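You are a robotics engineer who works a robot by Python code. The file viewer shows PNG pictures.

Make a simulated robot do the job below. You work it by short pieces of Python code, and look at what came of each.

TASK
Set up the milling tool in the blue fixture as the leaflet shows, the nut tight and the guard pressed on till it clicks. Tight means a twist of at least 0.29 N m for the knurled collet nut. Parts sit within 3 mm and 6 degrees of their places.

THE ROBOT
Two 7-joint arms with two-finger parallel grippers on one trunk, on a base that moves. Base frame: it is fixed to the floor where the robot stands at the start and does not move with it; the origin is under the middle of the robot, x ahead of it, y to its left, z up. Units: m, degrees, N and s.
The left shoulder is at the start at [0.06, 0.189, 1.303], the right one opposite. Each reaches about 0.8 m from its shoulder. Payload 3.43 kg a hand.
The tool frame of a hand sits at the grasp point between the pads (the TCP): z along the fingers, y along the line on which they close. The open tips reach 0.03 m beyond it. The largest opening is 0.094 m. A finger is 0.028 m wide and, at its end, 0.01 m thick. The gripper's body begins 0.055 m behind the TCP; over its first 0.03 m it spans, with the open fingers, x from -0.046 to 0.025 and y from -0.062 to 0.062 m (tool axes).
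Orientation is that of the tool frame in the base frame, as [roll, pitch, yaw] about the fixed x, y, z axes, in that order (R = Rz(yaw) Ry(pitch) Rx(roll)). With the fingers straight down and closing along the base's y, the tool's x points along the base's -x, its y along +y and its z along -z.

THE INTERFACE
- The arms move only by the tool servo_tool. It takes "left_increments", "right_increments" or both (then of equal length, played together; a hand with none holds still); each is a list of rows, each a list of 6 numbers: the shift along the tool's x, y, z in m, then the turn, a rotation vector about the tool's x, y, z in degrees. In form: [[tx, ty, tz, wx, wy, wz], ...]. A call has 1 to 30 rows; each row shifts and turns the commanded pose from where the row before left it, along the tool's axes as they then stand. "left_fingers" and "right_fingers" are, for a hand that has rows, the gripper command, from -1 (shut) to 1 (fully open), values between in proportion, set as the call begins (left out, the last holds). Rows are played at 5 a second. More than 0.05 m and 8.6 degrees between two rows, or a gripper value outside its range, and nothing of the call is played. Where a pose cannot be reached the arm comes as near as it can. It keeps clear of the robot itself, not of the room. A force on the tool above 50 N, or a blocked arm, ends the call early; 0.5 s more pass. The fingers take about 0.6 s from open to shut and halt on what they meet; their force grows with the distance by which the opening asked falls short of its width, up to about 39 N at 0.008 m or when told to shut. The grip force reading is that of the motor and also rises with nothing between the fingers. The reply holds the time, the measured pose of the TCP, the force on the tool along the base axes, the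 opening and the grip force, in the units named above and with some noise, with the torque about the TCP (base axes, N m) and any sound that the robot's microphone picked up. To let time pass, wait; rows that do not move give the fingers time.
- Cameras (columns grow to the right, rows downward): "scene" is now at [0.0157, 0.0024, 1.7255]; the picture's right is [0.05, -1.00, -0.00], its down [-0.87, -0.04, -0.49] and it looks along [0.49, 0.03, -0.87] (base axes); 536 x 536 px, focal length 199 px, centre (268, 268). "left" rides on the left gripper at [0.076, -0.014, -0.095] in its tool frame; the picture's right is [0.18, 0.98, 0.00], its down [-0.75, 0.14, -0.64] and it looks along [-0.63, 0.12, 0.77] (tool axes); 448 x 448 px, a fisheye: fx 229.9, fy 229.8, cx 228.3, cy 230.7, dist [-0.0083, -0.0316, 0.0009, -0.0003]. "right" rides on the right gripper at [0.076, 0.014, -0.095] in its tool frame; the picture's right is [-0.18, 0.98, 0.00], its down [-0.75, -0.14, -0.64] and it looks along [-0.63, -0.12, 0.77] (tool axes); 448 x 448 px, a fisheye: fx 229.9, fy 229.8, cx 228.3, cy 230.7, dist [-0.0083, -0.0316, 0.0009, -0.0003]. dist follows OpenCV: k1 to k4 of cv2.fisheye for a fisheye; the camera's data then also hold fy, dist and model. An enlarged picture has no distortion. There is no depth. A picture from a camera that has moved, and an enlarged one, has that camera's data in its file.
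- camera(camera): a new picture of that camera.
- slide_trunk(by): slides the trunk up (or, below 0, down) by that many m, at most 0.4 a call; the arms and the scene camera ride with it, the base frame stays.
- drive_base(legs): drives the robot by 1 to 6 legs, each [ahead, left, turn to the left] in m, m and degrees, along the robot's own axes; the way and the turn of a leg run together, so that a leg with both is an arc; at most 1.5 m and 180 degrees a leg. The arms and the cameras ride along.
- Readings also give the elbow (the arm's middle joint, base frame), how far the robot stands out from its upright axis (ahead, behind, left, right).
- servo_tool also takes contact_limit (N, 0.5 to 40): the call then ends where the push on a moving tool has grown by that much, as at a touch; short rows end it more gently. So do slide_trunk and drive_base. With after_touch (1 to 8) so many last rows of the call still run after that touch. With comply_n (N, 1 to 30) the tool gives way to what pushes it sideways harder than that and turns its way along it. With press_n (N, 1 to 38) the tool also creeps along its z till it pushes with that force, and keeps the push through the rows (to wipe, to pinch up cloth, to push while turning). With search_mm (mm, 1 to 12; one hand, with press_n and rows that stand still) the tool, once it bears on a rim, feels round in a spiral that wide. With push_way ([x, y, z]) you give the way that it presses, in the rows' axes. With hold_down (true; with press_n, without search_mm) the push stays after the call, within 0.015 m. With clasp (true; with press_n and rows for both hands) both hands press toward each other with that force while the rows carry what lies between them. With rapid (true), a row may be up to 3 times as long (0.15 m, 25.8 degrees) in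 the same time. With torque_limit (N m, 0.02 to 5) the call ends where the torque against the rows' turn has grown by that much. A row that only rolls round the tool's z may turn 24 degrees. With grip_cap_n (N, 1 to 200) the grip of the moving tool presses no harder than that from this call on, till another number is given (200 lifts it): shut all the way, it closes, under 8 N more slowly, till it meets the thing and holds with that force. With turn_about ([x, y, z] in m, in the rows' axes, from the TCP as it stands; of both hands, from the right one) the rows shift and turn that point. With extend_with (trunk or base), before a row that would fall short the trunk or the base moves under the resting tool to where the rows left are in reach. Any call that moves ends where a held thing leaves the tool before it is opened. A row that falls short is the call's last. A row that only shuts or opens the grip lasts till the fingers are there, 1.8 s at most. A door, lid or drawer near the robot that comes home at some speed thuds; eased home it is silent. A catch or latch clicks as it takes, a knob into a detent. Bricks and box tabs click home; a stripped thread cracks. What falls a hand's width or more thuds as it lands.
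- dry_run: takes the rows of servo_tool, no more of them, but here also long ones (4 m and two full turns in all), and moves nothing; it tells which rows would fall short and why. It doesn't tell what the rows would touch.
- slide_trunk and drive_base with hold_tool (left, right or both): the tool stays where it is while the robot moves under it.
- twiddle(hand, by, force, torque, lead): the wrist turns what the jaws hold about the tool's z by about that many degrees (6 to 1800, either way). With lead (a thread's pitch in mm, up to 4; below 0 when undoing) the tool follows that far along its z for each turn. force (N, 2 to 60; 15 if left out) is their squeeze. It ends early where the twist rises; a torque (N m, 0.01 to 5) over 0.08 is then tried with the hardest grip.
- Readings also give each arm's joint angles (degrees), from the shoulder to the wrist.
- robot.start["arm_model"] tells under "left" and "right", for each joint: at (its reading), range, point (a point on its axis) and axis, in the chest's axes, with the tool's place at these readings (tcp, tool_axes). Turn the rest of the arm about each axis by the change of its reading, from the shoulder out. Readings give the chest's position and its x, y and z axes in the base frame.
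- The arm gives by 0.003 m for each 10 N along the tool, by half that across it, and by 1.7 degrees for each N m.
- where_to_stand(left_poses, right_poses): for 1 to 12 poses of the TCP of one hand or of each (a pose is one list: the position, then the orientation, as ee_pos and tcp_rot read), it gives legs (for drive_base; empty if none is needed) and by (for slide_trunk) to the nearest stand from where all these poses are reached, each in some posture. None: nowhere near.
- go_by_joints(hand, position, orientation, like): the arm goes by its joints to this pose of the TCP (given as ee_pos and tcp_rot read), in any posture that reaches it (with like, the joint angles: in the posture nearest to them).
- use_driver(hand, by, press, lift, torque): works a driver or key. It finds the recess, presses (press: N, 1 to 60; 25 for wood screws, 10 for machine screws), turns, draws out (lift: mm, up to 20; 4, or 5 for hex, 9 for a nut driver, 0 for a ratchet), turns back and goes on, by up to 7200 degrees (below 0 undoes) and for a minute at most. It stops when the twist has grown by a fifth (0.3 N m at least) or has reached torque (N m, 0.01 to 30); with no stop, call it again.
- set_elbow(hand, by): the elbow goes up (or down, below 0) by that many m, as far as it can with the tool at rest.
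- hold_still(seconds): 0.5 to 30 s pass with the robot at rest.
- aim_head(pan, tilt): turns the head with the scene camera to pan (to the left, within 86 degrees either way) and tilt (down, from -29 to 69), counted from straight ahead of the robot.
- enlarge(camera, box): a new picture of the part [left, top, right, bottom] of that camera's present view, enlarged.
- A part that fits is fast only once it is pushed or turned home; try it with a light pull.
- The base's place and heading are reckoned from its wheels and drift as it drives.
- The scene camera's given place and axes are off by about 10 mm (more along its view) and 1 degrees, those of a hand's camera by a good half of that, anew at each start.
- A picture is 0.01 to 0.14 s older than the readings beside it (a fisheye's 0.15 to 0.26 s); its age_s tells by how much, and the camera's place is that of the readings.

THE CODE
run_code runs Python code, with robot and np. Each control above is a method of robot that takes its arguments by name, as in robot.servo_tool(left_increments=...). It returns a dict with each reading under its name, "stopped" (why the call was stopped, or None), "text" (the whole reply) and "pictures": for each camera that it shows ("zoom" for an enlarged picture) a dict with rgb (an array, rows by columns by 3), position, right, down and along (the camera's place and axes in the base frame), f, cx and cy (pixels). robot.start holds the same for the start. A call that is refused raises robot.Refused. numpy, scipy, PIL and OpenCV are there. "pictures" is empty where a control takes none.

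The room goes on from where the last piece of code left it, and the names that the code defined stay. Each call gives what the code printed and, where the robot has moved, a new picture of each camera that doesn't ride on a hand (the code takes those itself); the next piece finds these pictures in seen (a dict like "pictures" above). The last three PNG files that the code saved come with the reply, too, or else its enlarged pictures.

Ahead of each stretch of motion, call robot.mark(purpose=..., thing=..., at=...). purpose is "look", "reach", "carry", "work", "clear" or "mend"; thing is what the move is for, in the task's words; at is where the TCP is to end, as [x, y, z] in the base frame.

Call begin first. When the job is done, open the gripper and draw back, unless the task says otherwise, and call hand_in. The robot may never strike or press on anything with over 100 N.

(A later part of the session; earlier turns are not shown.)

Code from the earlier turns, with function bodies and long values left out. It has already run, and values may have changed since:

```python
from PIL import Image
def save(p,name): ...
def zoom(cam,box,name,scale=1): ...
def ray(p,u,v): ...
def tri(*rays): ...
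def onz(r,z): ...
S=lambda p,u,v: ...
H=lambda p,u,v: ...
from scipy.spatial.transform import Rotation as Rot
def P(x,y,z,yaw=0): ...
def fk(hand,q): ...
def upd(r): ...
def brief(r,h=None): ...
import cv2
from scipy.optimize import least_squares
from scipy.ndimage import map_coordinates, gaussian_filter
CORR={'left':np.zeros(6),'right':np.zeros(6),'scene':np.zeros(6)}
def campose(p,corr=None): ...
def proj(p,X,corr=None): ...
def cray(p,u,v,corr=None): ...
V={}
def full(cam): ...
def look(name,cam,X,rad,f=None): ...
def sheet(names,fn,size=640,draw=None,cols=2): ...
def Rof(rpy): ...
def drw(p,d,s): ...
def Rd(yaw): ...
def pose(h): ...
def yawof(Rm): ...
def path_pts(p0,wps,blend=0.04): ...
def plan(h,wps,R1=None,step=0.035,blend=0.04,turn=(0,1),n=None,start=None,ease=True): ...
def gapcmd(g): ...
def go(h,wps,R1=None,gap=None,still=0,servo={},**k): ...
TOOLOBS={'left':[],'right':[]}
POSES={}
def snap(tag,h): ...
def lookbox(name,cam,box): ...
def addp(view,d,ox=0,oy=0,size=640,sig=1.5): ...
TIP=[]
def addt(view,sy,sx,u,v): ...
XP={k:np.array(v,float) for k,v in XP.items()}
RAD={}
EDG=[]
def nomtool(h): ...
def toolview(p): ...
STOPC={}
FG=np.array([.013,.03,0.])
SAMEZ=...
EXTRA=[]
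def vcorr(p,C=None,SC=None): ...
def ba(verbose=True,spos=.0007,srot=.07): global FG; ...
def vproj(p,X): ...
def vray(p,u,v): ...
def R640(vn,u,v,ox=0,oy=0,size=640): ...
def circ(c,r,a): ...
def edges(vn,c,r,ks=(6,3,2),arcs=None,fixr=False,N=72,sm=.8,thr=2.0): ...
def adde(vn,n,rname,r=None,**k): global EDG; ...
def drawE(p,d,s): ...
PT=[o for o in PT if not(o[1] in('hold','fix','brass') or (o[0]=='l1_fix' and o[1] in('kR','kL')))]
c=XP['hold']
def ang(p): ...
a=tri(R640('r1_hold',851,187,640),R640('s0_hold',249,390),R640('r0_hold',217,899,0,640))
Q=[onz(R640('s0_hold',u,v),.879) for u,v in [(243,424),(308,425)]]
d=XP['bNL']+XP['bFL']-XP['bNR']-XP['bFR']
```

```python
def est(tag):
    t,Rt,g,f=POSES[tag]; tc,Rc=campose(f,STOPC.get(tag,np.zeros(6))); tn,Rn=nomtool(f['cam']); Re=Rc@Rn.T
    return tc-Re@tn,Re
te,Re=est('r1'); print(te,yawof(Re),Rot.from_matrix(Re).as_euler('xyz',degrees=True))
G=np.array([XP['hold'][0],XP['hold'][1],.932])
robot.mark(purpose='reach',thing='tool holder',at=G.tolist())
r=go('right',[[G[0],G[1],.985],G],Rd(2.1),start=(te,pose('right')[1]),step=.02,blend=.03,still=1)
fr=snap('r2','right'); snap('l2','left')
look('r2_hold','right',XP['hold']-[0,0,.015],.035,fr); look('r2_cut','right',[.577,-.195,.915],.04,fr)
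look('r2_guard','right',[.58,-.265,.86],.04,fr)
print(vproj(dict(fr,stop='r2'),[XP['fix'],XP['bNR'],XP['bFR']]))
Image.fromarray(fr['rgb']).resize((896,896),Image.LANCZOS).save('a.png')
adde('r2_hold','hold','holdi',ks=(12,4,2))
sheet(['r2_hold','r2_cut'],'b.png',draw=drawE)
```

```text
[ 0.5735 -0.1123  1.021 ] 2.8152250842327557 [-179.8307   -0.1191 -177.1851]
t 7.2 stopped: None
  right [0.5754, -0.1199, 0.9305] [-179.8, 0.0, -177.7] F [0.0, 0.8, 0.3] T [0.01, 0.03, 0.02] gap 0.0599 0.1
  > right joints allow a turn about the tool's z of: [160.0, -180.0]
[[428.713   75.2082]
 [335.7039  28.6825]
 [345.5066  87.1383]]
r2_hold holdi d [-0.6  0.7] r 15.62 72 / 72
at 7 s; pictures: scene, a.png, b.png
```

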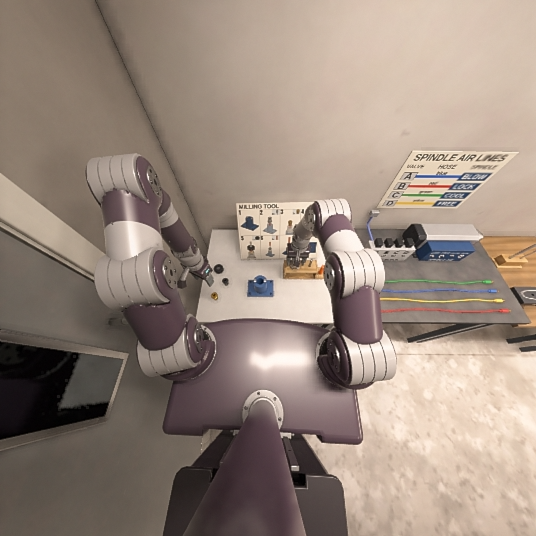

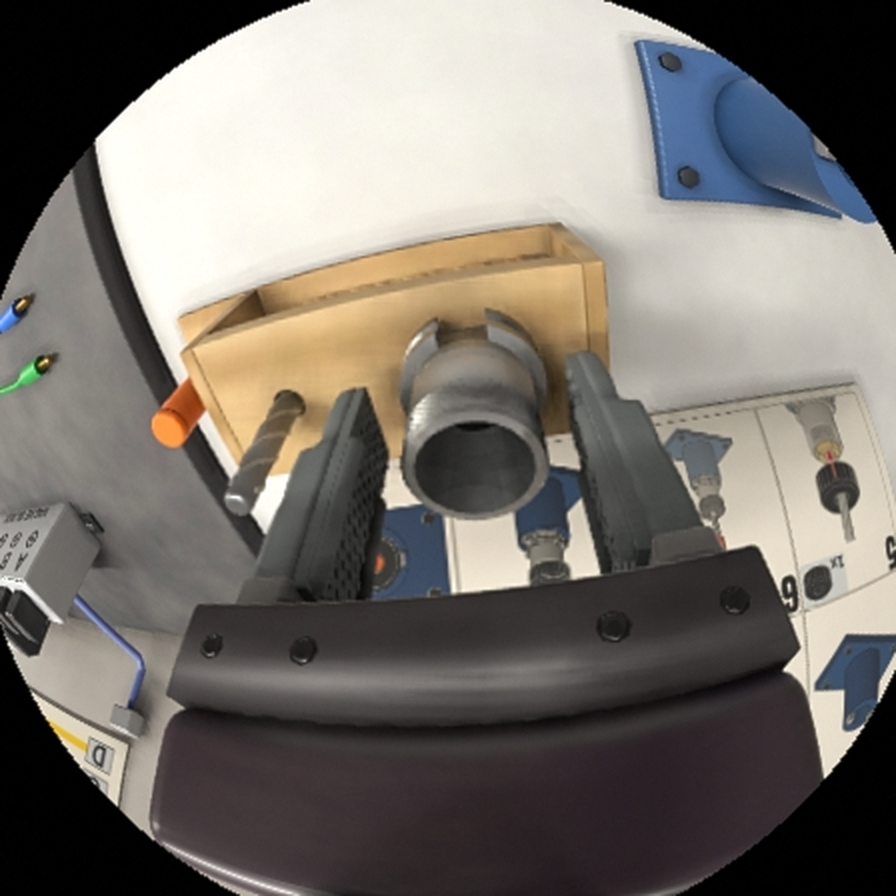

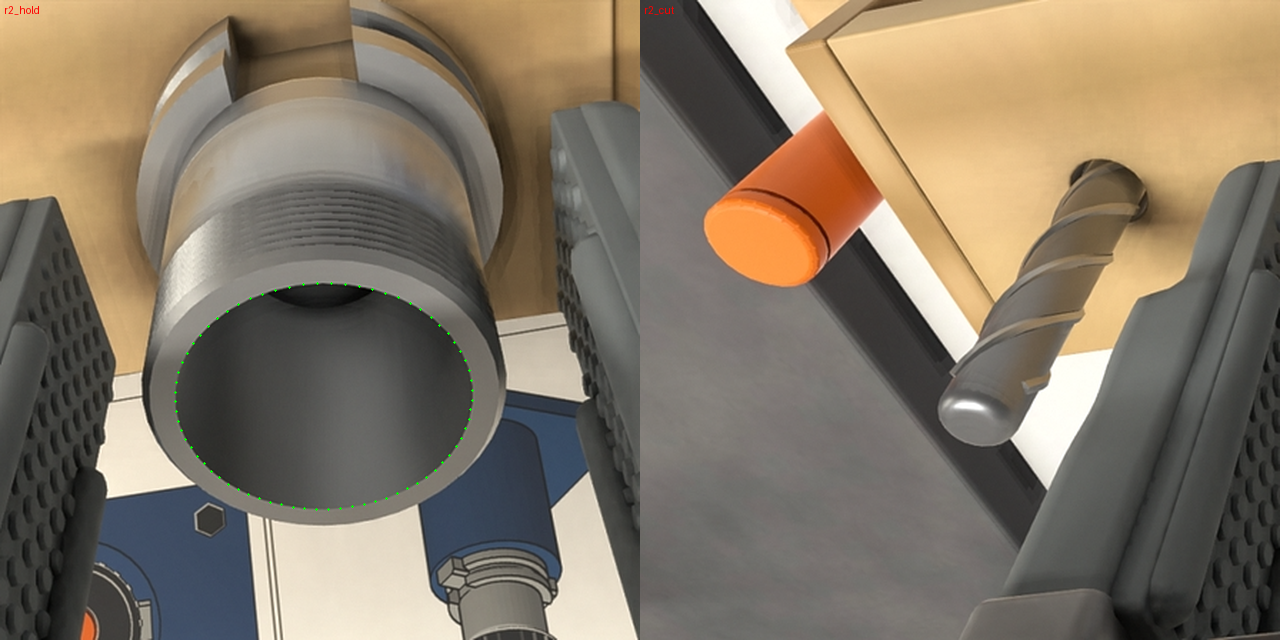

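```python
import time
old=V['r2_hold']; print(old['age_s'],old['position'],fr['position'])
f2=full('right'); print(f2['age_s'],f2['position'],np.abs(f2['rgb'].astype(int)-fr['rgb']).mean())
look('r2_hold','right',XP['hold']-[0,0,.015],.035,f2)
adde('r2_hold','hold','holdi',ks=(12,4,2))
print(V['r2_hold']['position'],V['r2_hold']['age_s'])
print([np.round(t[0]*1000,1) for t in TOOLOBS['right']],[np.round(t[0]*1000,1) for t in TOOLOBS['left']])
print(POSES['l1'][0],POSES['l2'][0],POSES['l1'][3]['position'],POSES['l2'][3]['position'],full('left')['position'])
```

```text
0.214 [ 0.4993 -0.109   1.0266] [ 0.4993 -0.109   1.0266]
0.214 [ 0.4993 -0.109   1.0266] 8.530542490433673
r2_hold holdi d [-0.6  0.8] r 15.62 72 / 72
[ 0.4993 -0.109   1.0266] 0.214
[array([ 75.7,  13.6, -93.9]), array([ 75.3,  14.3, -94.3]), array([ 75.6,  13.6, -96.1])] [array([ 77.3, -15.1, -96.1]), array([ 77.3, -17.1, -96.2]), array([ 77.3, -17.1, -96.1])]
[0.4187 0.2625 1.0301] [0.4188 0.2625 1.0301] [0.3417 0.2799 1.1265] [0.3418 0.2799 1.1264] [0.3418 0.2799 1.1264]
at 7 s; pictures: 076_zoom.png
```

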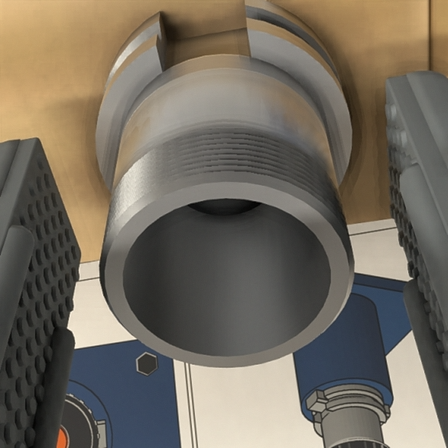

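```python
lookbox('r2_fix','right',[315,15,375,105]); lookbox('r2_rack','right',[255,100,315,160]); lookbox('r2_rack2','right',[80,140,140,200])
sheet(['r2_fix','r2_rack','r2_rack2','r2_guard'],'a.png')
```

```text
at 7 s; pictures: a.png
```

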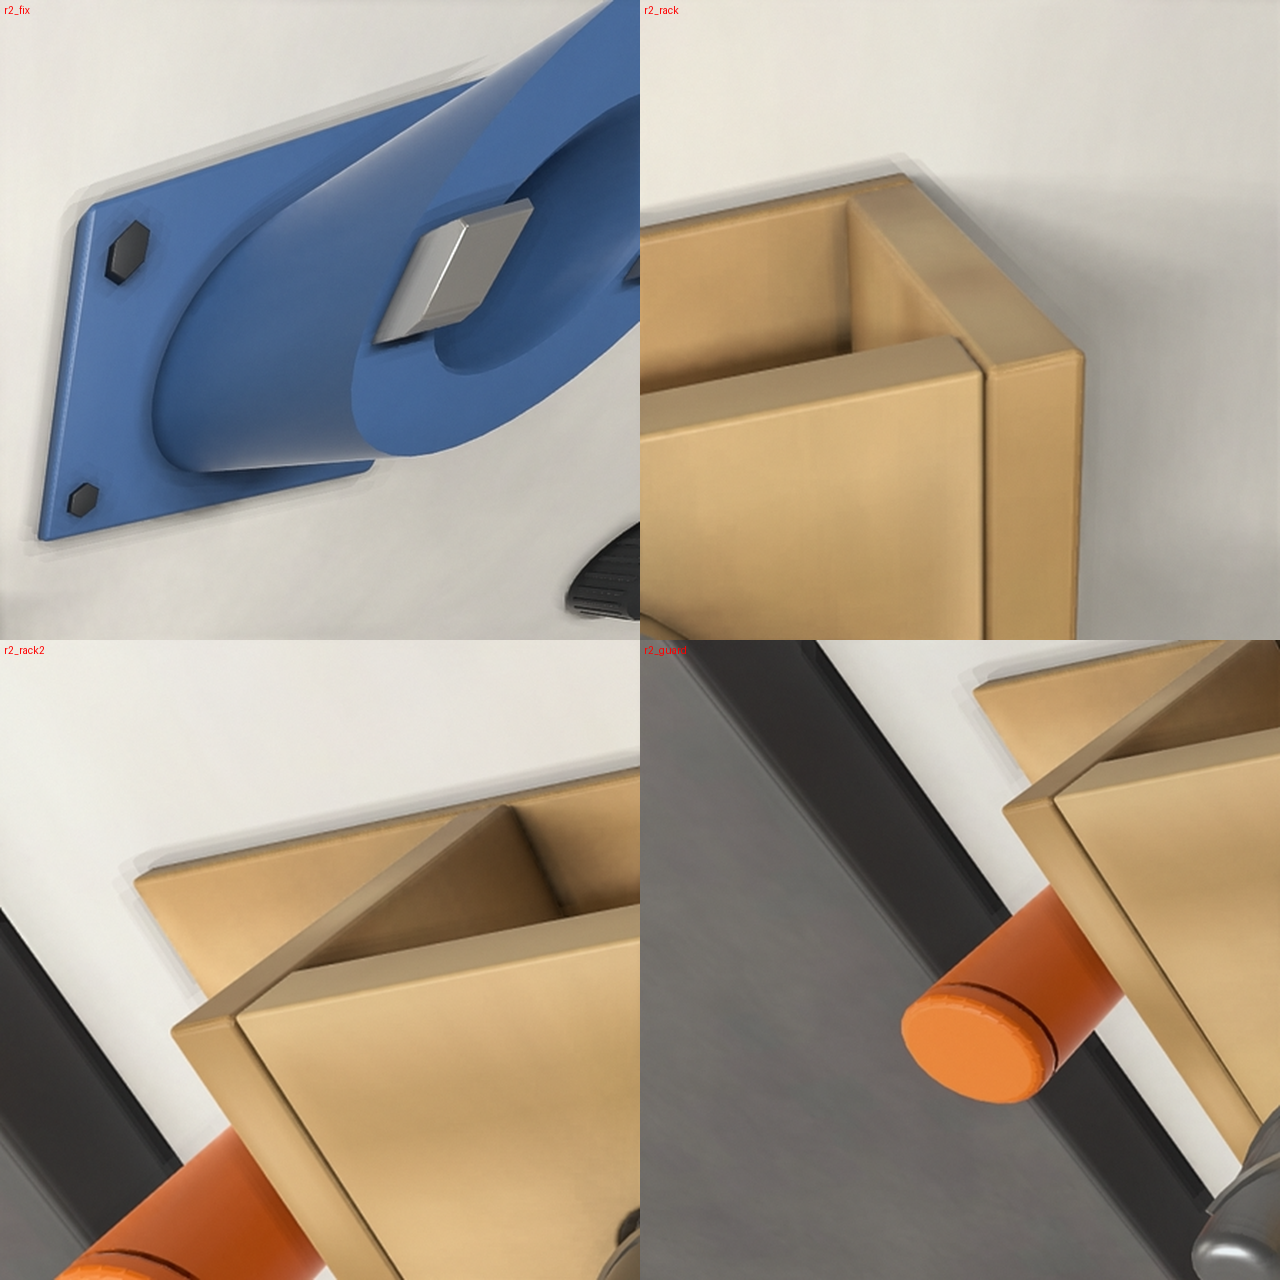

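```python
addp('r2_fix',dict(bNR=(131,250),bFR=(85,499),kR=(474,267)))
addp('r2_rack',dict(rNL=(1084,357),rB=(910,181)),ox=640,sig=2.5)
addp('r2_rack2',dict(rNR=(171,1032),rBR=(134,884)),oy=640,sig=2.5)
addp('r2_guard',dict(guard=(966,1052)),ox=640,oy=640,sig=2.5)
addp('r2_cut',dict(cut=(971,414),chole=(1109,193)),ox=640,sig=3)
ba(verbose=False,spos=.001)
adde('r2_fix','fix','fixo',arcs=[(-150,30)]); adde('r2_fix','fix','fixi',arcs=[(-60,30),(200,240)])
ba(spos=.001)
for tg in ['r0','r1','r2','l0','l1']:
    te,Re=est(tg); print(tg,te,'ee-est',((POSES[tg][0]-te)*1000).round(1),Rot.from_matrix(Re).as_euler('xyz',degrees=True).round(2))
te,Re=est('r2'); print('holder in tool',Re.T@(XP['hold']-te))
```

```text
r2_fix fixo d [ 0.2 -0.1] r 31.91 30 / 36
r2_fix fixi d [0.2 0. ] r 17.48 25 / 26
cost 132.3 n 1423 worst [('r0_fix', 'fixi', np.float64(3.2)), ('r0_fix', 'fixo', np.float64(2.4)), ('r1_fix', 'fixo', np.float64(2.4)), ('r0_fix', 'kL', np.float64(2.3)), ('s0_hold', 'rB', np.float64(1.9)), ('r1_fix', 'fixi', np.float64(1.9))]
  bFL [0.509  0.097  0.8136] [0.9 0.7 1.6]
  bFR [ 0.513  -0.0067  0.8136] [0.9 0.6 1.6]
  bNL [0.4451 0.0946 0.8136] [0.8 0.7 1.6]
  bNR [ 0.4491 -0.0091  0.8136] [0.8 0.6 1.6]
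  kL [0.4779 0.0677 0.895 ] [0.8 0.7 1.4]
  kR [0.4799 0.0205 0.895 ] [0.8 0.6 1.4]
  fix [0.4791 0.0439 0.8863] [0.8 0.6 1.4]
  hold [ 0.5755 -0.1206  0.9343] [0.9 0.5 1.4]
  cut [ 0.5774 -0.1946  0.9351] [0.9 0.6 1.5]
  chole [ 0.5784 -0.1946  0.878 ] [1.  0.7 1.5]
  guard [ 0.5806 -0.2654  0.8776] [1.  1.  1.7]
  rNL [ 0.539  -0.0712  0.878 ] [0.9 0.6 1.5]
  rFL [ 0.6081 -0.0684  0.878 ] [1.  0.6 1.5]
  rB [ 0.539  -0.0711  0.8039] [0.9 0.6 1.7]
  rNR [ 0.5452 -0.2361  0.878 ] [0.9 0.7 1.5]
  rBR [ 0.5477 -0.2892  0.8039] [1.  1.  1.7]
  brass [0.4175 0.2623 0.8398] [0.8 0.9 1.6]
  nut [0.5758 0.2722 0.8236] [1.1 1.  1.7]
  black [0.4974 0.2212 0.8397] [0.9 0.9 1.6]
 rad {'fixo': np.float64(31.95), 'fixi': np.float64(17.41), 'holdi': np.float64(16.15), 'brassi': np.float64(7.26)} fg [0.0137 0.0299 0.0008]
  left [-2.6 -6.4 -3.1] [-0.25  0.05  0.09] sd [0.3 0.7 1.1] [0.12 0.11 0.07]
  right [-3.  -2.4  1.1] [ 0.38 -0.71 -0.07] sd [0.3 0.7 1.1] [0.1  0.09 0.07]
  scene [ 10.    4.8 -11.9] [-0.29  0.44  0.14] sd [2.6 2.7 2.1] [0.17 0.16 0.1 ]
 stops {'l0': [-0.5, -0.3, 0.7], 'l1': [2.0, 0.2, 0.2], 'r0': [-0.2, 0.7, 1.4], 'r1': [-0.1, -1.3, -0.6], 's0': [0.1, 0.1, -0.1], 'r2': [-0.5, 0.4, -2.4]}
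r0 [ 0.3962 -0.4339  1.1174] ee-est [-2.   1.4  1.6] [179.87  -0.13 179.91]
r1 [ 0.574  -0.1121  1.0204] ee-est [ 0.4 -0.   1.1] [-179.84   -0.08 -177.19]
r2 [ 0.5747 -0.1209  0.9337] ee-est [ 0.7  1.  -3.2] [-179.72   -0.05 -177.68]
l0 [0.4473 0.1721 1.1829] ee-est [ 0.7  1.3 -0.3] [ 179.96   -0.11 -179.93]
l1 [0.4177 0.2626 1.0314] ee-est [ 1.  -0.1 -1.3] [179.96  -0.02 155.07]
holder in tool [-0.0008  0.0003 -0.0006]
at 7 s; pictures: none, as the robot has not moved
```

```python
time.sleep(.6)
f3=full('right'); print(f3['age_s'],f3['position'],np.abs(f3['rgb'].astype(int)-f2['rgb']).mean())
look('t2_hold','right',XP['hold']-[0,0,.015],.035,f3)
V['t2_hold']['stop']='r2'
c,r_,E,N=edges('t2_hold',XP['hold'],RAD['holdi'],ks=(12,4,2)); print((c-XP['hold'])*1000,r_)
lookbox('l2_fix','left',np.array([135,285,295,445])*448/800); V['l2_fix']['stop']='l1'
c,r_,E,N=edges('l2_fix',XP['fix'],RAD['fixo']); print((c-XP['fix'])*1000,r_)
c,r_,E,N=edges('l1_fix',XP['fix'],RAD['fixo']); print((c-XP['fix'])*1000,r_)
sheet(['t2_hold','r2_hold','l2_fix','l1_fix'],'a.png',size=448)
```

```text
0.214 [ 0.4993 -0.109   1.0266] 1.0017770780187074
[0.0905 0.0557 0.    ] 0.01618448248061722
[0.2281 1.9653 0.    ] 0.03179172054988726
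[-0.0428  0.0902  0.    ] 0.031963575152183996
at 7 s; pictures: a.png
```

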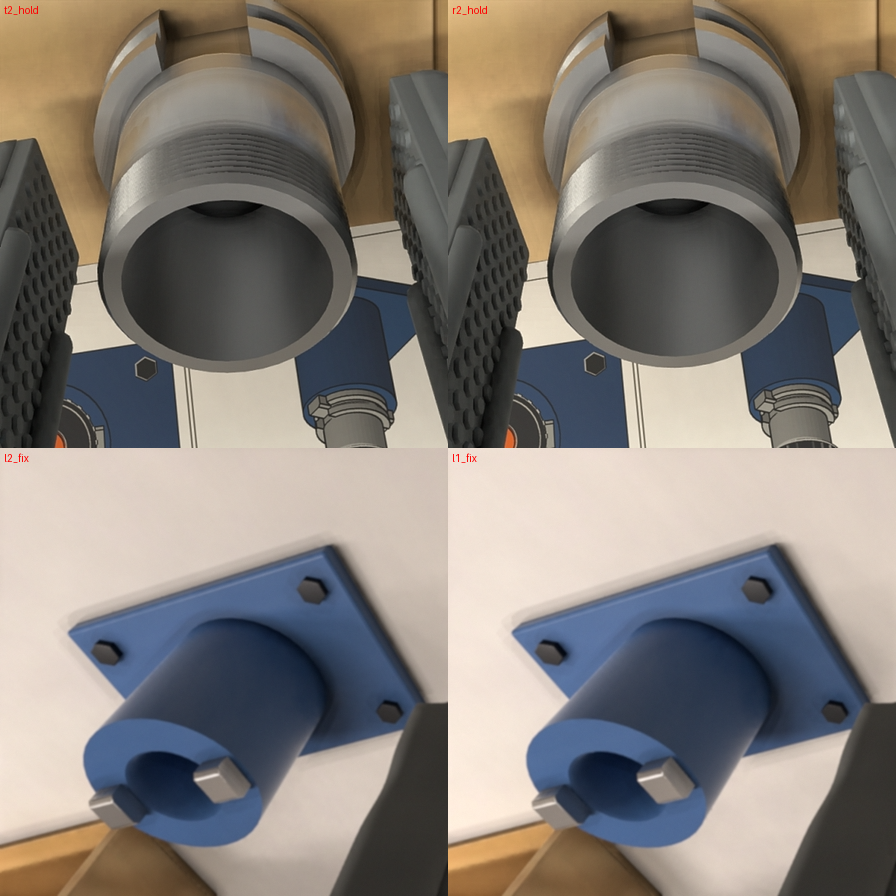

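```python
def tounit(p,u,v): return (u-p['cx'])/p['f'],(v-p['cy'])/p['f']
def retake(old,new,f):
    p=V[old];W=p['rgb'].shape[1]
    pts=[]
    for u,v in((W/2,W*.04),(W/2,W*.96),(W*.04,W/2),(W*.96,W/2)):
        o,d=cray(p,u,v);pts.append(o+d*.3)
    uv=proj(dict(f,position=p['position']),np.array(pts));Wf=f['rgb'].shape[1]
    q=lookbox(new,p['cam'],np.clip([uv[:,0].min(),uv[:,1].min(),uv[:,0].max()+1,uv[:,1].max()+1],0,Wf))
    s=q['f']/p['f'];M=np.array([[s,0,q['cx']-s*p['cx']],[0,s,q['cy']-s*p['cy']]])
    a=cv2.cvtColor(cv2.warpAffine(p['rgb'],M,(W,W),flags=cv2.INTER_CUBIC,borderMode=cv2.BORDER_REPLICATE),cv2.COLOR_RGB2GRAY);b=cv2.cvtColor(q['rgb'],cv2.COLOR_RGB2GRAY)
    b=np.clip(b*(a.mean()/b.mean()),0,255).astype(np.uint8)
    for o in list(PT):
        if o[0]==old:
            p0=(M@[o[2],o[3],1]).astype(np.float32).reshape(1,1,2)
            p1,st,er=cv2.calcOpticalFlowPyrLK(a,b,p0,None,winSize=(41,41),maxLevel=1)
            if st[0,0]: PT.append((new,o[1],*p1[0,0].astype(float),o[4]*s)); print(new,o[1],(p1-p0).ravel().round(1),end='; ')
fl=snap('l2','left'); fr=snap('r3','right')
for n in('fix','brass','nut','black'): retake('l1_'+n,'l2_'+n,fl)
for n in('fix','hold','cut','guard','rack','rack2'): retake('r2_'+n,'r3_'+n,fr)
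PT=[o for o in PT if o[0][:2] not in('l1','r2')]; EDG=[o for o in EDG if o[0][:2] not in('l1','r2')]
print()
adde('l2_fix','fix','fixo');adde('l2_fix','fix','fixi');adde('l2_brass','brass','brassi',ks=(8,3,2))
adde('r3_hold','hold','holdi',ks=(12,4,2));adde('r3_fix','fix','fixo',arcs=[(-150,30)]); adde('r3_fix','fix','fixi',arcs=[(-60,30),(200,240)])
import inspect
SSIG={'r1':(.0025,.15),'l0':(.001,.07),'r0':(.001,.07)}
src=None
def ba(verbose=True,spos=.0006,srot=.07):
    global FG
    names=list(XP); rn=list(RAD); cams=list(CORR)
    stops=sorted({V[o[0]]['stop'] for o in PT}|{V[o[0]]['stop'] for o in EDG})
    x0=np.concatenate([XP[n] for n in names]+[[RAD[n] for n in rn]]+[CORR[c] for c in cams]+[STOPC.get(s,np.zeros(6)) for s in stops]+[FG])
    def un(x):
        i=0;X={n:x[i+3*k:i+3*k+3] for k,n in enumerate(names)};i+=3*len(names)
        Rr={n:x[i+k] for k,n in enumerate(rn)};i+=len(rn)
        C={c:x[i+6*k:i+6*k+6] for k,c in enumerate(cams)};i+=18
        SC={s:x[i+6*k:i+6*k+6] for k,s in enumerate(stops)};i+=6*len(stops)
        return X,Rr,C,SC,x[i:]
    TV={o[0]:toolview(V[o[0]]) for o in TIP}
    PC={}
    def cpose(p,c):
        key=(p['name'],id(p),c.tobytes())
        if key not in PC:
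            if len(PC)>5000: PC.clear()
            PC[key]=campose(p,c)
        return PC[key]
    def res(x,lab=None):
        X,Rr,C,SC,fg=un(x);out=[]
        cp=lambda vn:cpose(V[vn],vcorr(V[vn],C,SC))
        for vn,n,u,v,sg in PT:
            p=V[vn];t,Rc=cp(vn);Y=(X[n]-t)@Rc
            e=np.array([p['cx']+p['f']*Y[0]/Y[2]-u,p['cy']+p['f']*Y[1]/Y[2]-v])/sg;out.append(e)
            if lab is not None: lab.append((vn,n,np.linalg.norm(e)))
        for vn,n,rname,uv in EDG:
            p=V[vn];t,Rc=cp(vn);d=np.c_[(uv[:,0]-p['cx'])/p['f'],(uv[:,1]-p['cy'])/p['f'],np.ones(len(uv))]@Rc.T
            Q=t+d*((X[n][2]-t[2])/d[:,2])[:,None]; e=np.hypot(*(Q[:,:2]-X[n][:2]).T)-Rr[rname]
            sg=np.linalg.norm(X[n]-t)*0.0005*np.sqrt(len(uv)/6); out.append(e/sg)
            if lab is not None: lab.append((vn,rname,np.linalg.norm(e/sg)/np.sqrt(6)))
        for vn,sy,sx,u,v in TIP:
            p=TV[vn];g=POSES[p['stop']][2];t,Rc=cpose(p,C[p['cam']]);Y=(np.array([sx*fg[0],sy*(g/2+fg[2]),fg[1]])-t)@Rc
            e=np.array([p['cx']+p['f']*Y[0]/Y[2]-u,p['cy']+p['f']*Y[1]/Y[2]-v])/2.0;out.append(e)
            if lab is not None: lab.append((vn,'tip',np.linalg.norm(e)))
        out.append((fg-[.0138,.03,0.0007])/[.001,.001,.001])
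        for c in cams: out.append(C[c]/(np.r_[[.008]*3,[np.radians(.8)]*3] if c=='scene' else np.r_[[.004]*3,[np.radians(.5)]*3]))
        for s in stops:
            a,b=SSIG.get(s,(spos,srot)); out.append(SC[s]/np.r_[[a]*3,[np.radians(b)]*3])
        out.append([(X[a][2]-X[b][2])/.0002 for a,b in SAMEZ if a in X and b in X])
        out.append(((X['kL']+X['kR'])/2-X['fix'])[:2]/.0002);out.append(((X['bFL']+X['bFR']+X['bNL']+X['bNR'])/4-X['fix'])[:2]/.0002)
        for f_ in EXTRA: out.append(np.atleast_1d(f_(X,Rr)))
        return np.concatenate(out)
    s=least_squares(res,x0,x_scale=.001,loss='soft_l1',f_scale=2,max_nfev=15)
    X,Rr,C,SC,FG=un(s.x);XP.update(X);RAD.update(Rr);CORR.update(C);STOPC.update(SC)
    sd=np.sqrt(np.diag(np.linalg.pinv(s.jac.T@s.jac)));Xs,Rs,Cs,_,_=un(sd)
    if verbose:
        lab=[];res(s.x,lab);print('cost',round(s.cost,1),'n',len(s.fun),'worst',[(a,b,round(float(c),1)) for a,b,c in sorted(lab,key=lambda t:-t[2])[:5]])
        for n in names:
            if verbose is True or n in verbose: print(' ',n,XP[n],(Xs[n]*1000).round(1))
        print(' rad',{k:round(float(v)*1000,2) for k,v in RAD.items()},'fg',FG)
        for c in cams: print(' ',c,(CORR[c][:3]*1000).round(1),np.degrees(CORR[c][3:]).round(2),'sd',(Cs[c][:3]*1000).round(1),np.degrees(Cs[c][3:]).round(2))
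        print(' stops',{k:(STOPC[k][:3]*1000).round(1).tolist() for k in stops})
ba(verbose=['fix','hold','cut','guard','brass','nut'])
for tg in ['r0','r1','r3','l0','l2']:
    te,Re=est(tg); print(tg,te,'ee-est',((POSES[tg][0]-te)*1000).round(1),Rot.from_matrix(Re).as_euler('xyz',degrees=True).round(2))
te,Re=est('r3'); print('holder in tool',Re.T@(XP['hold']-te))
```

```text
l2_fix bNR [3.9 0.3]; l2_fix bNL [3.4 0.5]; l2_fix bFL [1.9 0.2]; l2_nut nut [ 3.1 -0.8]; l2_black black [4.5 0.3]; r3_fix bNR [ 0.  -0.1]; r3_fix bFR [ 0. -0.]; r3_fix kR [-0.  0.]; r3_cut cut [0.2 0.1]; r3_cut chole [0.2 0.1]; r3_guard guard [-4.8 -3.7]; r3_rack rNL [-0.4 -0.4]; r3_rack rB [-0.1 -0.3]; r3_rack2 rNR [-0.2 -0.2]; r3_rack2 rBR [-0.1 -0.2]; 
l2_fix fixo d [-0.3 -0.2] r 31.84 57 / 72
l2_fix fixi d [-0.2 -0.4] r 17.31 54 / 72
l2_brass brassi d [-0.2 -1.4] r 7.24 70 / 72
r3_hold holdi d [-0.4  0.5] r 15.81 72 / 72
r3_fix fixo d [ 1.7 -2. ] r 31.46 31 / 36
r3_fix fixi d [ 1.6 -1.7] r 17.27 20 / 26
cost 109.5 n 1416 worst [('r3_guard', 'guard', 2.9), ('r0_fix', 'fixi', 2.6), ('r0_fix', 'kL', 2.3), ('r1_guard', 'guard', 1.9), ('r0_fix', 'fixo', 1.9)]
  fix [0.4795 0.0438 0.8855] [0.7 0.5 1.4]
  hold [ 0.5758 -0.1205  0.9335] [0.8 0.5 1.3]
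  cut [ 0.5778 -0.1945  0.9343] [0.9 0.6 1.4]
  guard [ 0.5803 -0.2651  0.8776] [1.  1.1 1.8]
  brass [0.4179 0.2621 0.839 ] [0.7 0.7 1.5]
  nut [0.5761 0.2721 0.8227] [1.  0.8 1.7]
 rad {'fixo': 31.93, 'fixi': 17.4, 'holdi': 16.15, 'brassi': 7.26} fg [0.0137 0.0299 0.0008]
  left [-2.7 -6.5 -3.2] [-0.28  0.07  0.09] sd [0.3 0.7 1.1] [0.13 0.11 0.07]
  right [-2.9 -2.4  1. ] [ 0.36 -0.73 -0.07] sd [0.3 0.7 1.1] [0.11 0.1  0.07]
  scene [ 10.    4.9 -10.8] [-0.29  0.45  0.12] sd [2.6 2.8 1.9] [0.18 0.16 0.1 ]
 stops {'l0': [-0.7, -0.8, 1.7], 'l2': [0.9, -0.0, -0.2], 'r0': [-0.0, 0.5, 2.0], 'r1': [-0.0, -1.6, 0.4], 'r3': [-0.5, 0.1, -1.3], 's0': [0.0, 0.0, -0.1]}
r0 [ 0.3964 -0.4338  1.1168] ee-est [-2.2  1.3  2.2] [179.89  -0.13 179.91]
r1 [ 0.5744 -0.112   1.0195] ee-est [ 0.  -0.1  2. ] [-179.82   -0.06 -177.16]
r3 [ 0.5752 -0.1209  0.9327] ee-est [ 0.2  1.  -2.2] [-179.74   -0.04 -177.65]
l0 [0.4476 0.1719 1.1818] ee-est [0.4 1.5 0.8] [ 179.97   -0.12 -179.92]
l2 [0.4171 0.2617 1.0315] ee-est [ 1.7  0.8 -1.4] [179.95  -0.03 155.07]
holder in tool [-0.0006  0.0004 -0.0008]
at 7 s; pictures: 093_zoom.png, 094_zoom.png, 095_zoom.png
```

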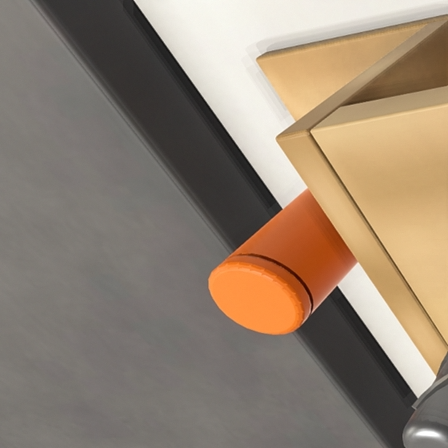

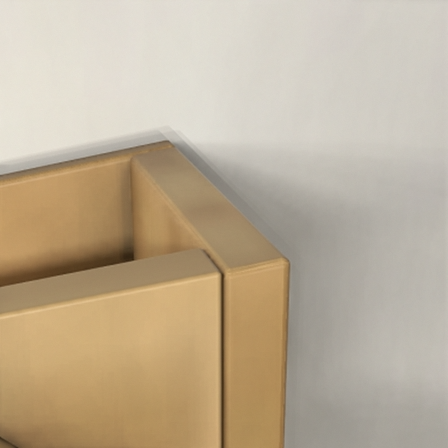

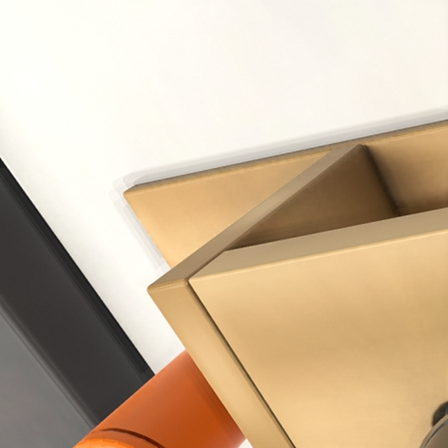

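```python
robot.mark(purpose='reach',thing='tool holder',at=G.tolist())
r=brief(robot.servo_tool(right_increments=[[0]*6],right_fingers=-1),'right')
time.sleep(.5)
fr=snap('r4','right'); look('r4_hold','right',XP['hold']-[0,0,.012],.036,fr)
def intool(vn,c0,r,**k):
    # circle square to the tool's z, of known radius: its centre in the tool frame
    q=toolview(V[vn]); q['stop']='none'; V['_t']=q
    c,r_,E,N=edges('_t',c0,r,**k); t,_=campose(q); cc=t+(c-t)*r/r_
    print(vn,'in tool',(cc*1000).round(2),'at given z',(c*1000).round(2),'r',round(r_*1000,2),len(E),'/',N); return cc,E
hc,E=intool('r4_hold',[-.0006,0,-.001],RAD['holdi'],ks=(12,4,2))
sheet(['r4_hold'],'a.png')
```

```text
t 8.1 stopped: None
  right [0.5755, -0.1201, 0.9307] [-179.8, -0.1, -178.2] F [0.4, -1.3, -0.2] T [0.01, 0.01, -0.01] gap 0.0397 38.9
  > right joints allow a turn about the tool's z of: [160.0, -180.0]
r4_hold in tool [ 0.27 -0.12 -2.1 ] at given z [-0.68 -0.26 -1.  ] r 16.34 71 / 72
at 8 s; pictures: scene, a.png
```

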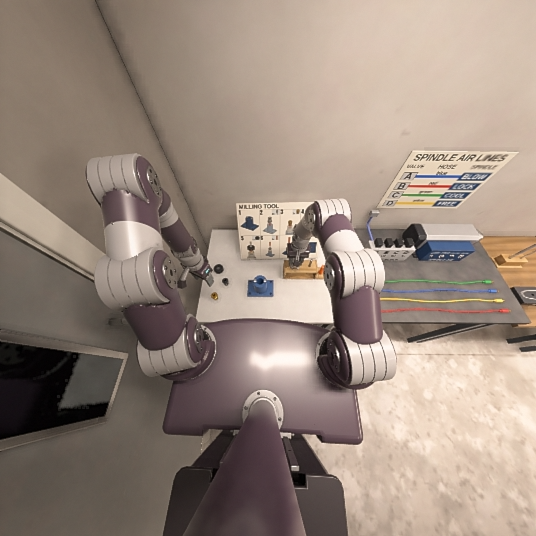

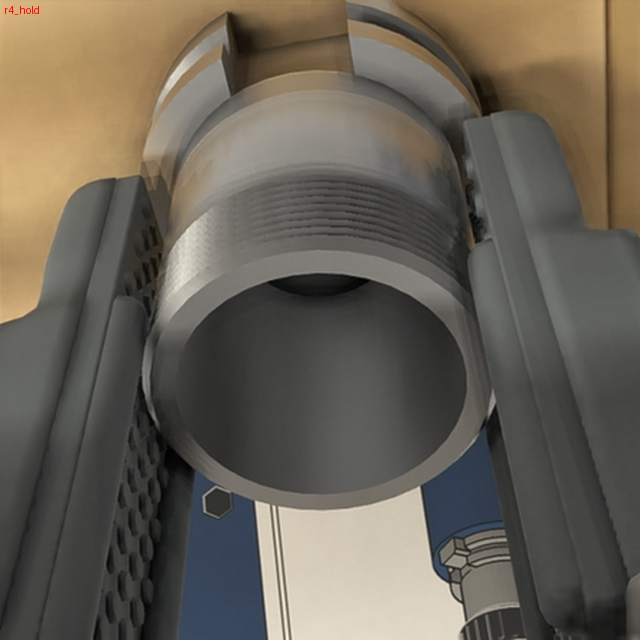

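```python
F=XP['fix'].copy(); p0=np.array([.5754,-.1205,.9318])
robot.mark(purpose='carry',thing='tool holder',at=[F[0],F[1],.995])
r=go('right',[[p0[0],p0[1],1.05],[F[0],F[1],1.05],[F[0],F[1],.995]],Rd(92.3),start=(p0,Rd(2.1)),step=.025,blend=[.03,.03],turn=(.25,.88),still=2)
time.sleep(.6)
fr=snap('r5','right'); fl=snap('l3','left')
look('r5_hold','right',[F[0],F[1],.985],.036,fr); look('r5_fix','right',[F[0],F[1]-.015,.87],.075,fr); look('r5_top','right',[F[0],F[1]-.01,.886],.04,fr)
look('l3_fix','left',[F[0],F[1],.92],.07,fl); V['l3_fix']['stop']='l2'
hc,E=intool('r5_hold',[-.0006,0,-.001],RAD['holdi'],ks=(12,4,2))
sheet(['r5_hold','r5_fix','r5_top','l3_fix'],'a.png')
```

```text
t 12.6 stopped: None
  right [0.4793, 0.0448, 0.9938] [-180.0, -0.3, -87.8] F [0.6, 0.1, -3.7] T [0.03, 0.01, -0.02] gap 0.0397 38.9
  > right joints allow a turn about the tool's z of: [230.0, -110.0]
r5_hold in tool [ 0.46 -0.01 -2.31] at given z [-0.67 -0.18 -1.  ] r 16.38 60 / 72
at 13 s; pictures: scene, a.png
```

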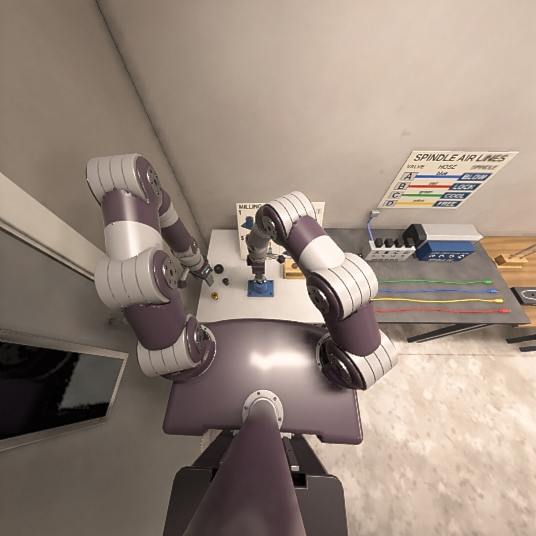

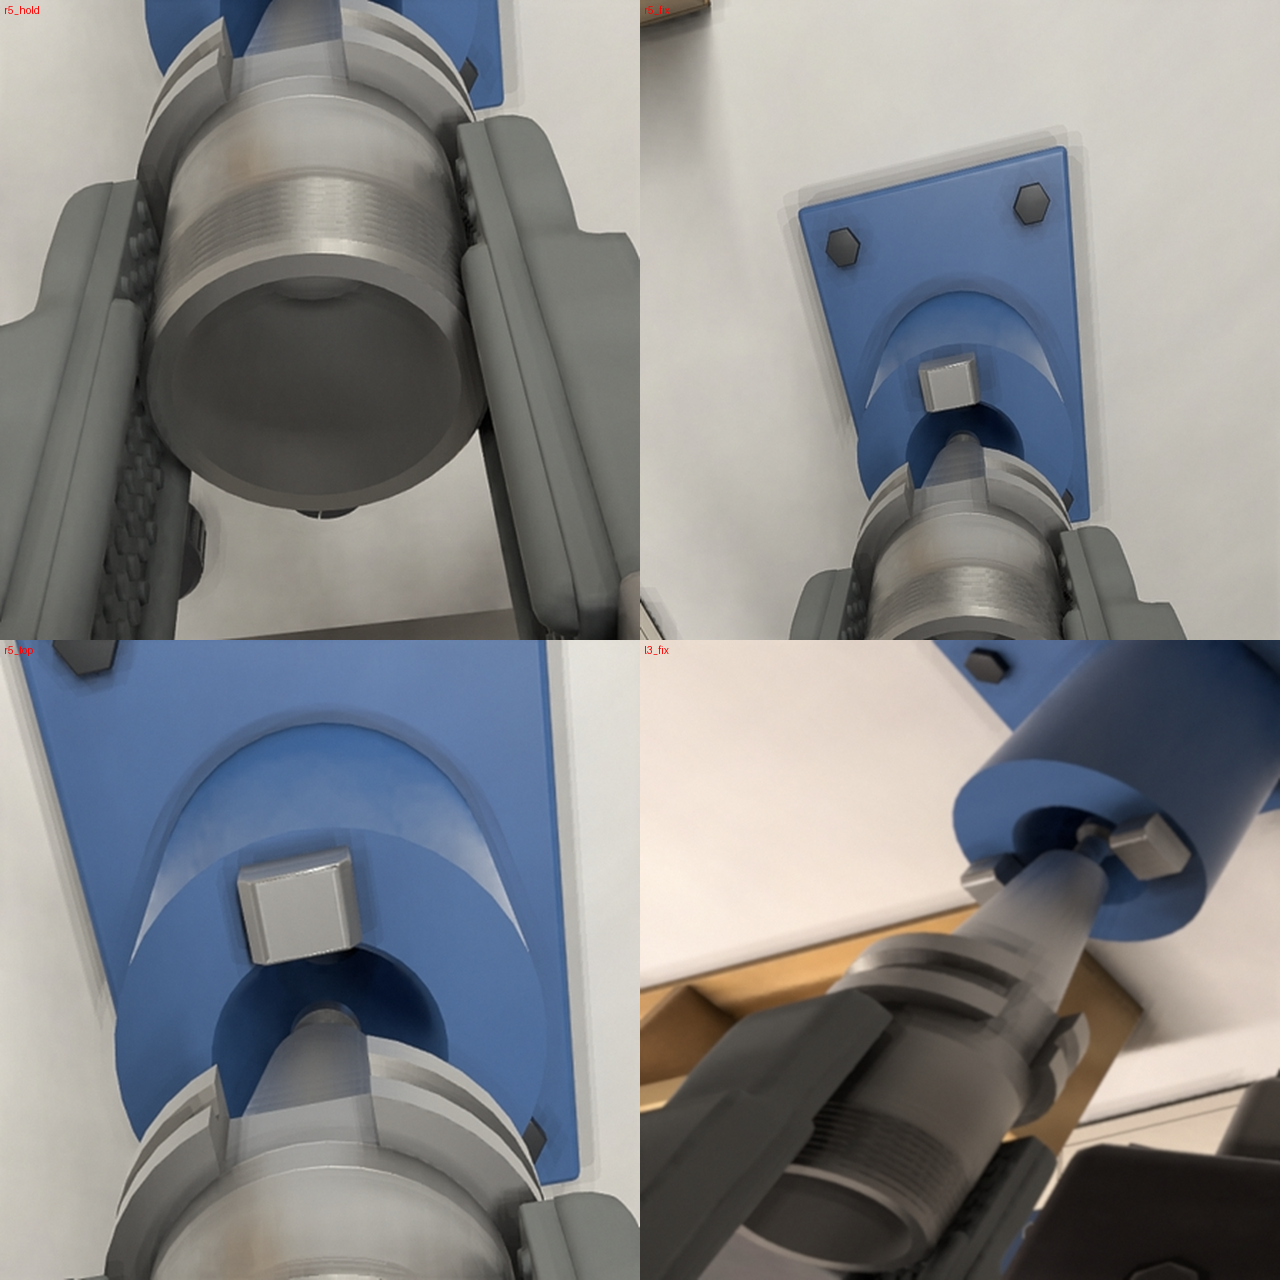

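```python
addp('r5_fix',dict(bFR=(842,249),bNR=(1031,205)),ox=640)
addp('r5_top',dict(kR=(300,916)),oy=640,sig=3)
ba(verbose=False)
adde('r5_top','fix','fixo',arcs=[(-190,-105),(-70,10)]); adde('r5_top','fix','fixi',arcs=[(-170,-115),(-60,-10)])
ba(verbose=['fix','hold','cut','guard','brass','nut'])
te,Re=est('r5'); print(te,POSES['r5'][0],Rot.from_matrix(Re).as_euler('xyz',degrees=True).round(2))
hw=te+Re@np.array([0,0,-.0018]); print('holder top',hw,'d fix',(hw-XP['fix'])*1000)
# slot corners (flange underside and top)
for dz,pts in((-.0555,[(216,1064),(370,1035)]),(-.0395,[(216,1121),(373,1086)])):
    Q=[onz(R640('r5_top',u,v,0,640),hw[2]+dz) for u,v in pts]; m=(Q[0]+Q[1])/2; print(Q,'mid-fix',(m-XP['fix'])*1000,'width',np.linalg.norm(Q[0]-Q[1]))
print('key-fix',(XP['kR']-XP['fix'])*1000)
sheet(['r5_top'],'a.png',draw=drawE)
```

```text
r5_top fixo d [-0.2 -0.2] r 31.68 31 / 33
r5_top fixi d [-0.2 -0.2] r 17.43 21 / 21
cost 114.6 n 1480 worst [('r3_guard', 'guard', 2.9), ('r0_fix', 'fixi', 2.6), ('r0_fix', 'kL', 2.3), ('r1_guard', 'guard', 2.0), ('r0_fix', 'fixo', 1.9)]
  fix [0.4792 0.0439 0.8854] [0.5 0.4 1.2]
  hold [ 0.5756 -0.1204  0.9334] [0.6 0.4 1.2]
  cut [ 0.5776 -0.1944  0.9342] [0.7 0.6 1.3]
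  guard [ 0.5801 -0.2649  0.8775] [0.9 1.  1.7]
  brass [0.4175 0.2623 0.8388] [0.6 0.6 1.4]
  nut [0.5759 0.2723 0.8225] [0.8 0.7 1.5]
 rad {'fixo': 31.91, 'fixi': 17.43, 'holdi': 16.15, 'brassi': 7.26} fg [0.0138 0.0299 0.001 ]
  left [-2.8 -6.4 -3.6] [-0.25  0.09  0.09] sd [0.3 0.7 1. ] [0.13 0.1  0.07]
  right [-2.9 -2.4  0.5] [ 0.36 -0.75 -0.08] sd [0.3 0.7 1. ] [0.1  0.1  0.07]
  scene [  9.9   5.2 -11. ] [-0.29  0.44  0.11] sd [2.5 2.8 1.8] [0.17 0.16 0.1 ]
 stops {'l0': [-0.6, -0.9, 2.0], 'l2': [0.9, -0.2, -0.1], 'r0': [0.0, 0.3, 2.1], 'r1': [0.1, -1.9, 0.7], 'r3': [-0.3, -0.2, -1.0], 'r5': [-0.3, 0.2, -0.7], 's0': [0.0, 0.0, -0.1]}
[0.4801 0.0456 0.9939] [0.4793 0.0448 0.9938] [179.96  -0.34 -87.79]
holder top [0.4801 0.0456 0.9957] d fix [  0.9524   1.7    110.365 ]
[array([0.4893, 0.0216, 0.9402]), array([0.4725, 0.021 , 0.9402])] mid-fix [  1.7136 -22.6495  54.865 ] width 0.016863981299225412
[array([0.4884, 0.0214, 0.9562]), array([0.4726, 0.0202, 0.9562])] mid-fix [  1.3643 -23.1781  70.865 ] width 0.015845537927575568
key-fix [  0.8753 -23.364    8.6213]
at 13 s; pictures: a.png
```

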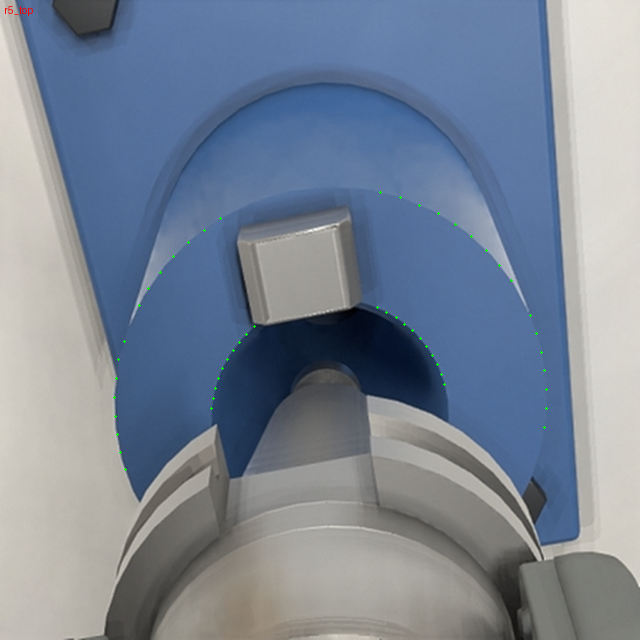

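```python
def rows_w(h,ds,Rt=None):
    Rt=pose(h)[1] if Rt is None else Rt
    return [[float(x) for x in Rt.T@np.array(d)]+[0,0,0] for d in ds]
robot.mark(purpose='carry',thing='tool holder',at=[.4792,.0439,.939])
ds=[[-.0004,-.0006,-.01]]*2+[[0,0,-.01]]*2+[[0,0,-.004]]*2+[[0,0,-.002]]*6
r=brief(robot.servo_tool(right_increments=rows_w('right',ds),contact_limit=8),'right')
time.sleep(.6)
fr=snap('r6','right'); fl=snap('l3','left')
look('r6_top','right',[F[0],F[1]-.01,.90],.04,fr);look('l3_fix','left',[F[0],F[1],.90],.05,fl); V['l3_fix']['stop']='l2'
sheet(['r6_top','l3_fix'],'a.png')
```

```text
t 16.5 stopped: stopped in row 12 (right hand): the force on the tool changed by as much as was asked; the commanded pose now lies on the row's line, as far along as the tool got
  right [0.4798, 0.0451, 0.9404] [-179.9, -0.2, -87.8] F [0.6, 0.2, -3.9] T [0.05, -0.02, 0.02] gap 0.0397 39.6
  > right joints allow a turn about the tool's z of: [230.0, -110.0]
  > stopped in row 12 (right hand): the force on the tool changed by as much as was asked; the commanded pose now lies on the row's line, as far along as the tool got
at 16 s; pictures: scene, a.png
```

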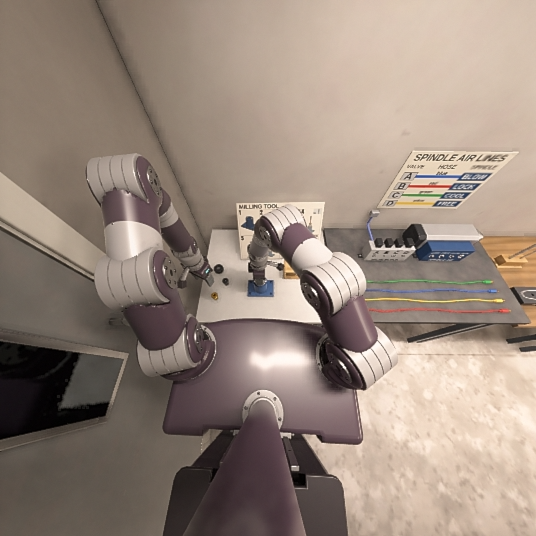

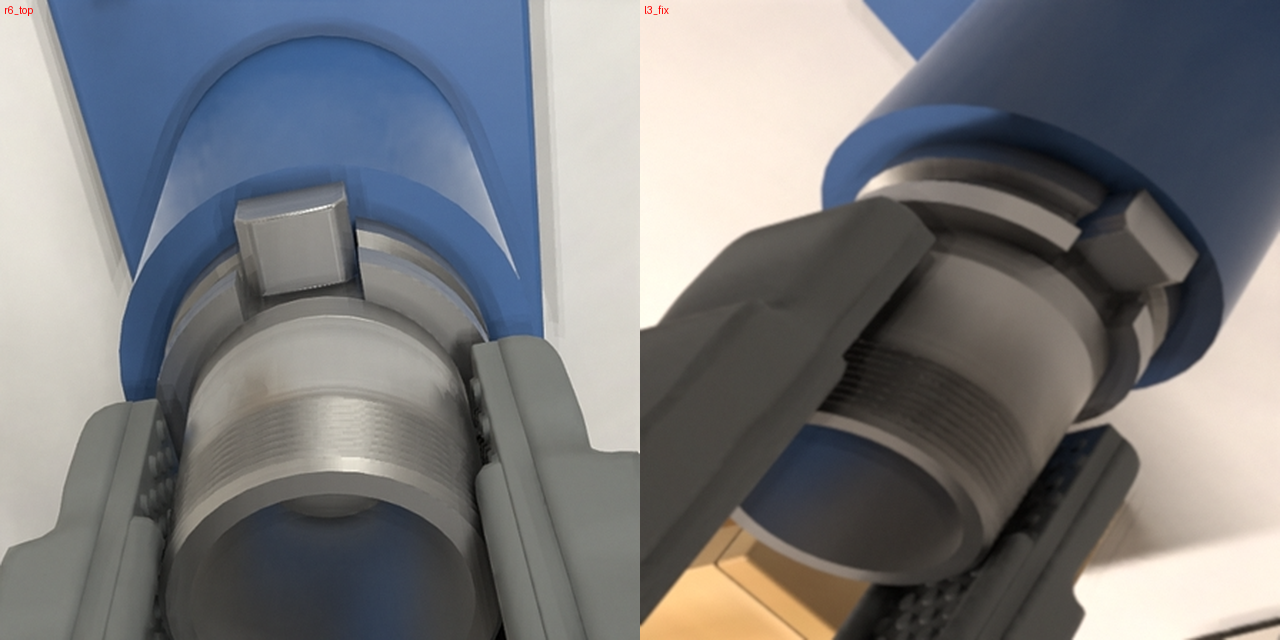

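```python
robot.mark(purpose='carry',thing='tool holder',at=[.4792,.0439,.939])
r=brief(robot.servo_tool(right_increments=rows_w('right',[[0,0,-.0012],[0,0,-.0006],[0,0,0]])),'right')
```

```text
t 17.1 stopped: None
  right [0.4798, 0.0451, 0.9403] [-179.9, -0.1, -87.8] F [-0.6, -0.4, 2.6] T [0.06, -0.09, -0.04] gap 0.0397 39.1
  > right joints allow a turn about the tool's z of: [230.0, -110.0]
at 17 s; pictures: scene
```

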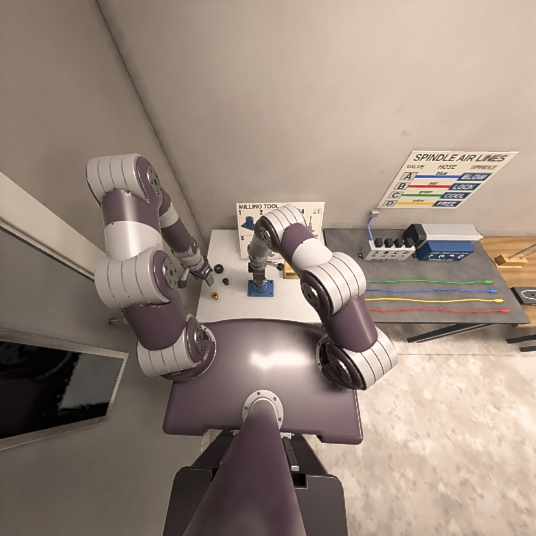

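```python
B=XP['brass']
for vn in('l2_brass','l0_brass'):
    for r0,dz in((.0138,0),(.016,-.004)):
        c,r_,E,N=edges(vn,B+[0,0,dz],r0,ks=(5,3,2)); print(vn,dz,((c-B)*1000).round(2),round(r_*1000,2),len(E))
def fakeview(h,p,Rt):
    f=dict(POSES['r5' if h=='right' else 'l2'][3]); tn,Rn=nomtool(h); f['position']=np.array(p)+Rt@tn; f['right'],f['down'],f['along']=(Rt@Rn).T; return f
for yaw in(0,30,45,60,75,92):
    for z in(1.02,1.06):
        f=fakeview('right',[.5776,-.1944,z],Rd(yaw)); print(yaw,z,proj(f,[[F[0],F[1],.94],[F[0],F[1],.98]]).round().tolist())
def prof(c,pr):
    def d_(p,d,s):
        a=np.linspace(0,2*np.pi,90)
        for r_,dz in pr:
            for u,v in (vproj(p,circ(np.array(c)+[0,0,dz],r_,a))+.5)*s: d.point([u,v],fill=(0,255,0)); d.point([u+1,v],fill=(0,255,0))
    return d_
sheet(['l2_brass','s0_brass'],'a.png',draw=prof(B,[(.0138,0),(.016,-.004),(.0112,-.04)]))
```

```text
l2_brass 0 [-0.02 -0.07  0.  ] 13.52 70
l2_brass -0.004 [ 0.16 -0.07 -4.  ] 16.02 62
l0_brass 0 [-0.05  0.08  0.  ] 13.53 65
l0_brass -0.004 [ 0.04  0.23 -4.  ] 16.01 69
0 1.02 [[441.0, 79.0], [462.0, 91.0]]
0 1.06 [[421.0, 72.0], [441.0, 79.0]]
30 1.02 [[444.0, 182.0], [462.0, 201.0]]
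30 1.06 [[427.0, 167.0], [444.0, 182.0]]
45 1.02 [[425.0, 225.0], [439.0, 246.0]]
45 1.06 [[410.0, 207.0], [425.0, 225.0]]
60 1.02 [[396.0, 260.0], [408.0, 282.0]]
60 1.06 [[385.0, 241.0], [396.0, 260.0]]
75 1.02 [[362.0, 287.0], [370.0, 309.0]]
75 1.06 [[353.0, 268.0], [362.0, 287.0]]
92 1.02 [[318.0, 309.0], [323.0, 331.0]]
92 1.06 [[313.0, 289.0], [318.0, 309.0]]
at 17 s; pictures: a.png
```

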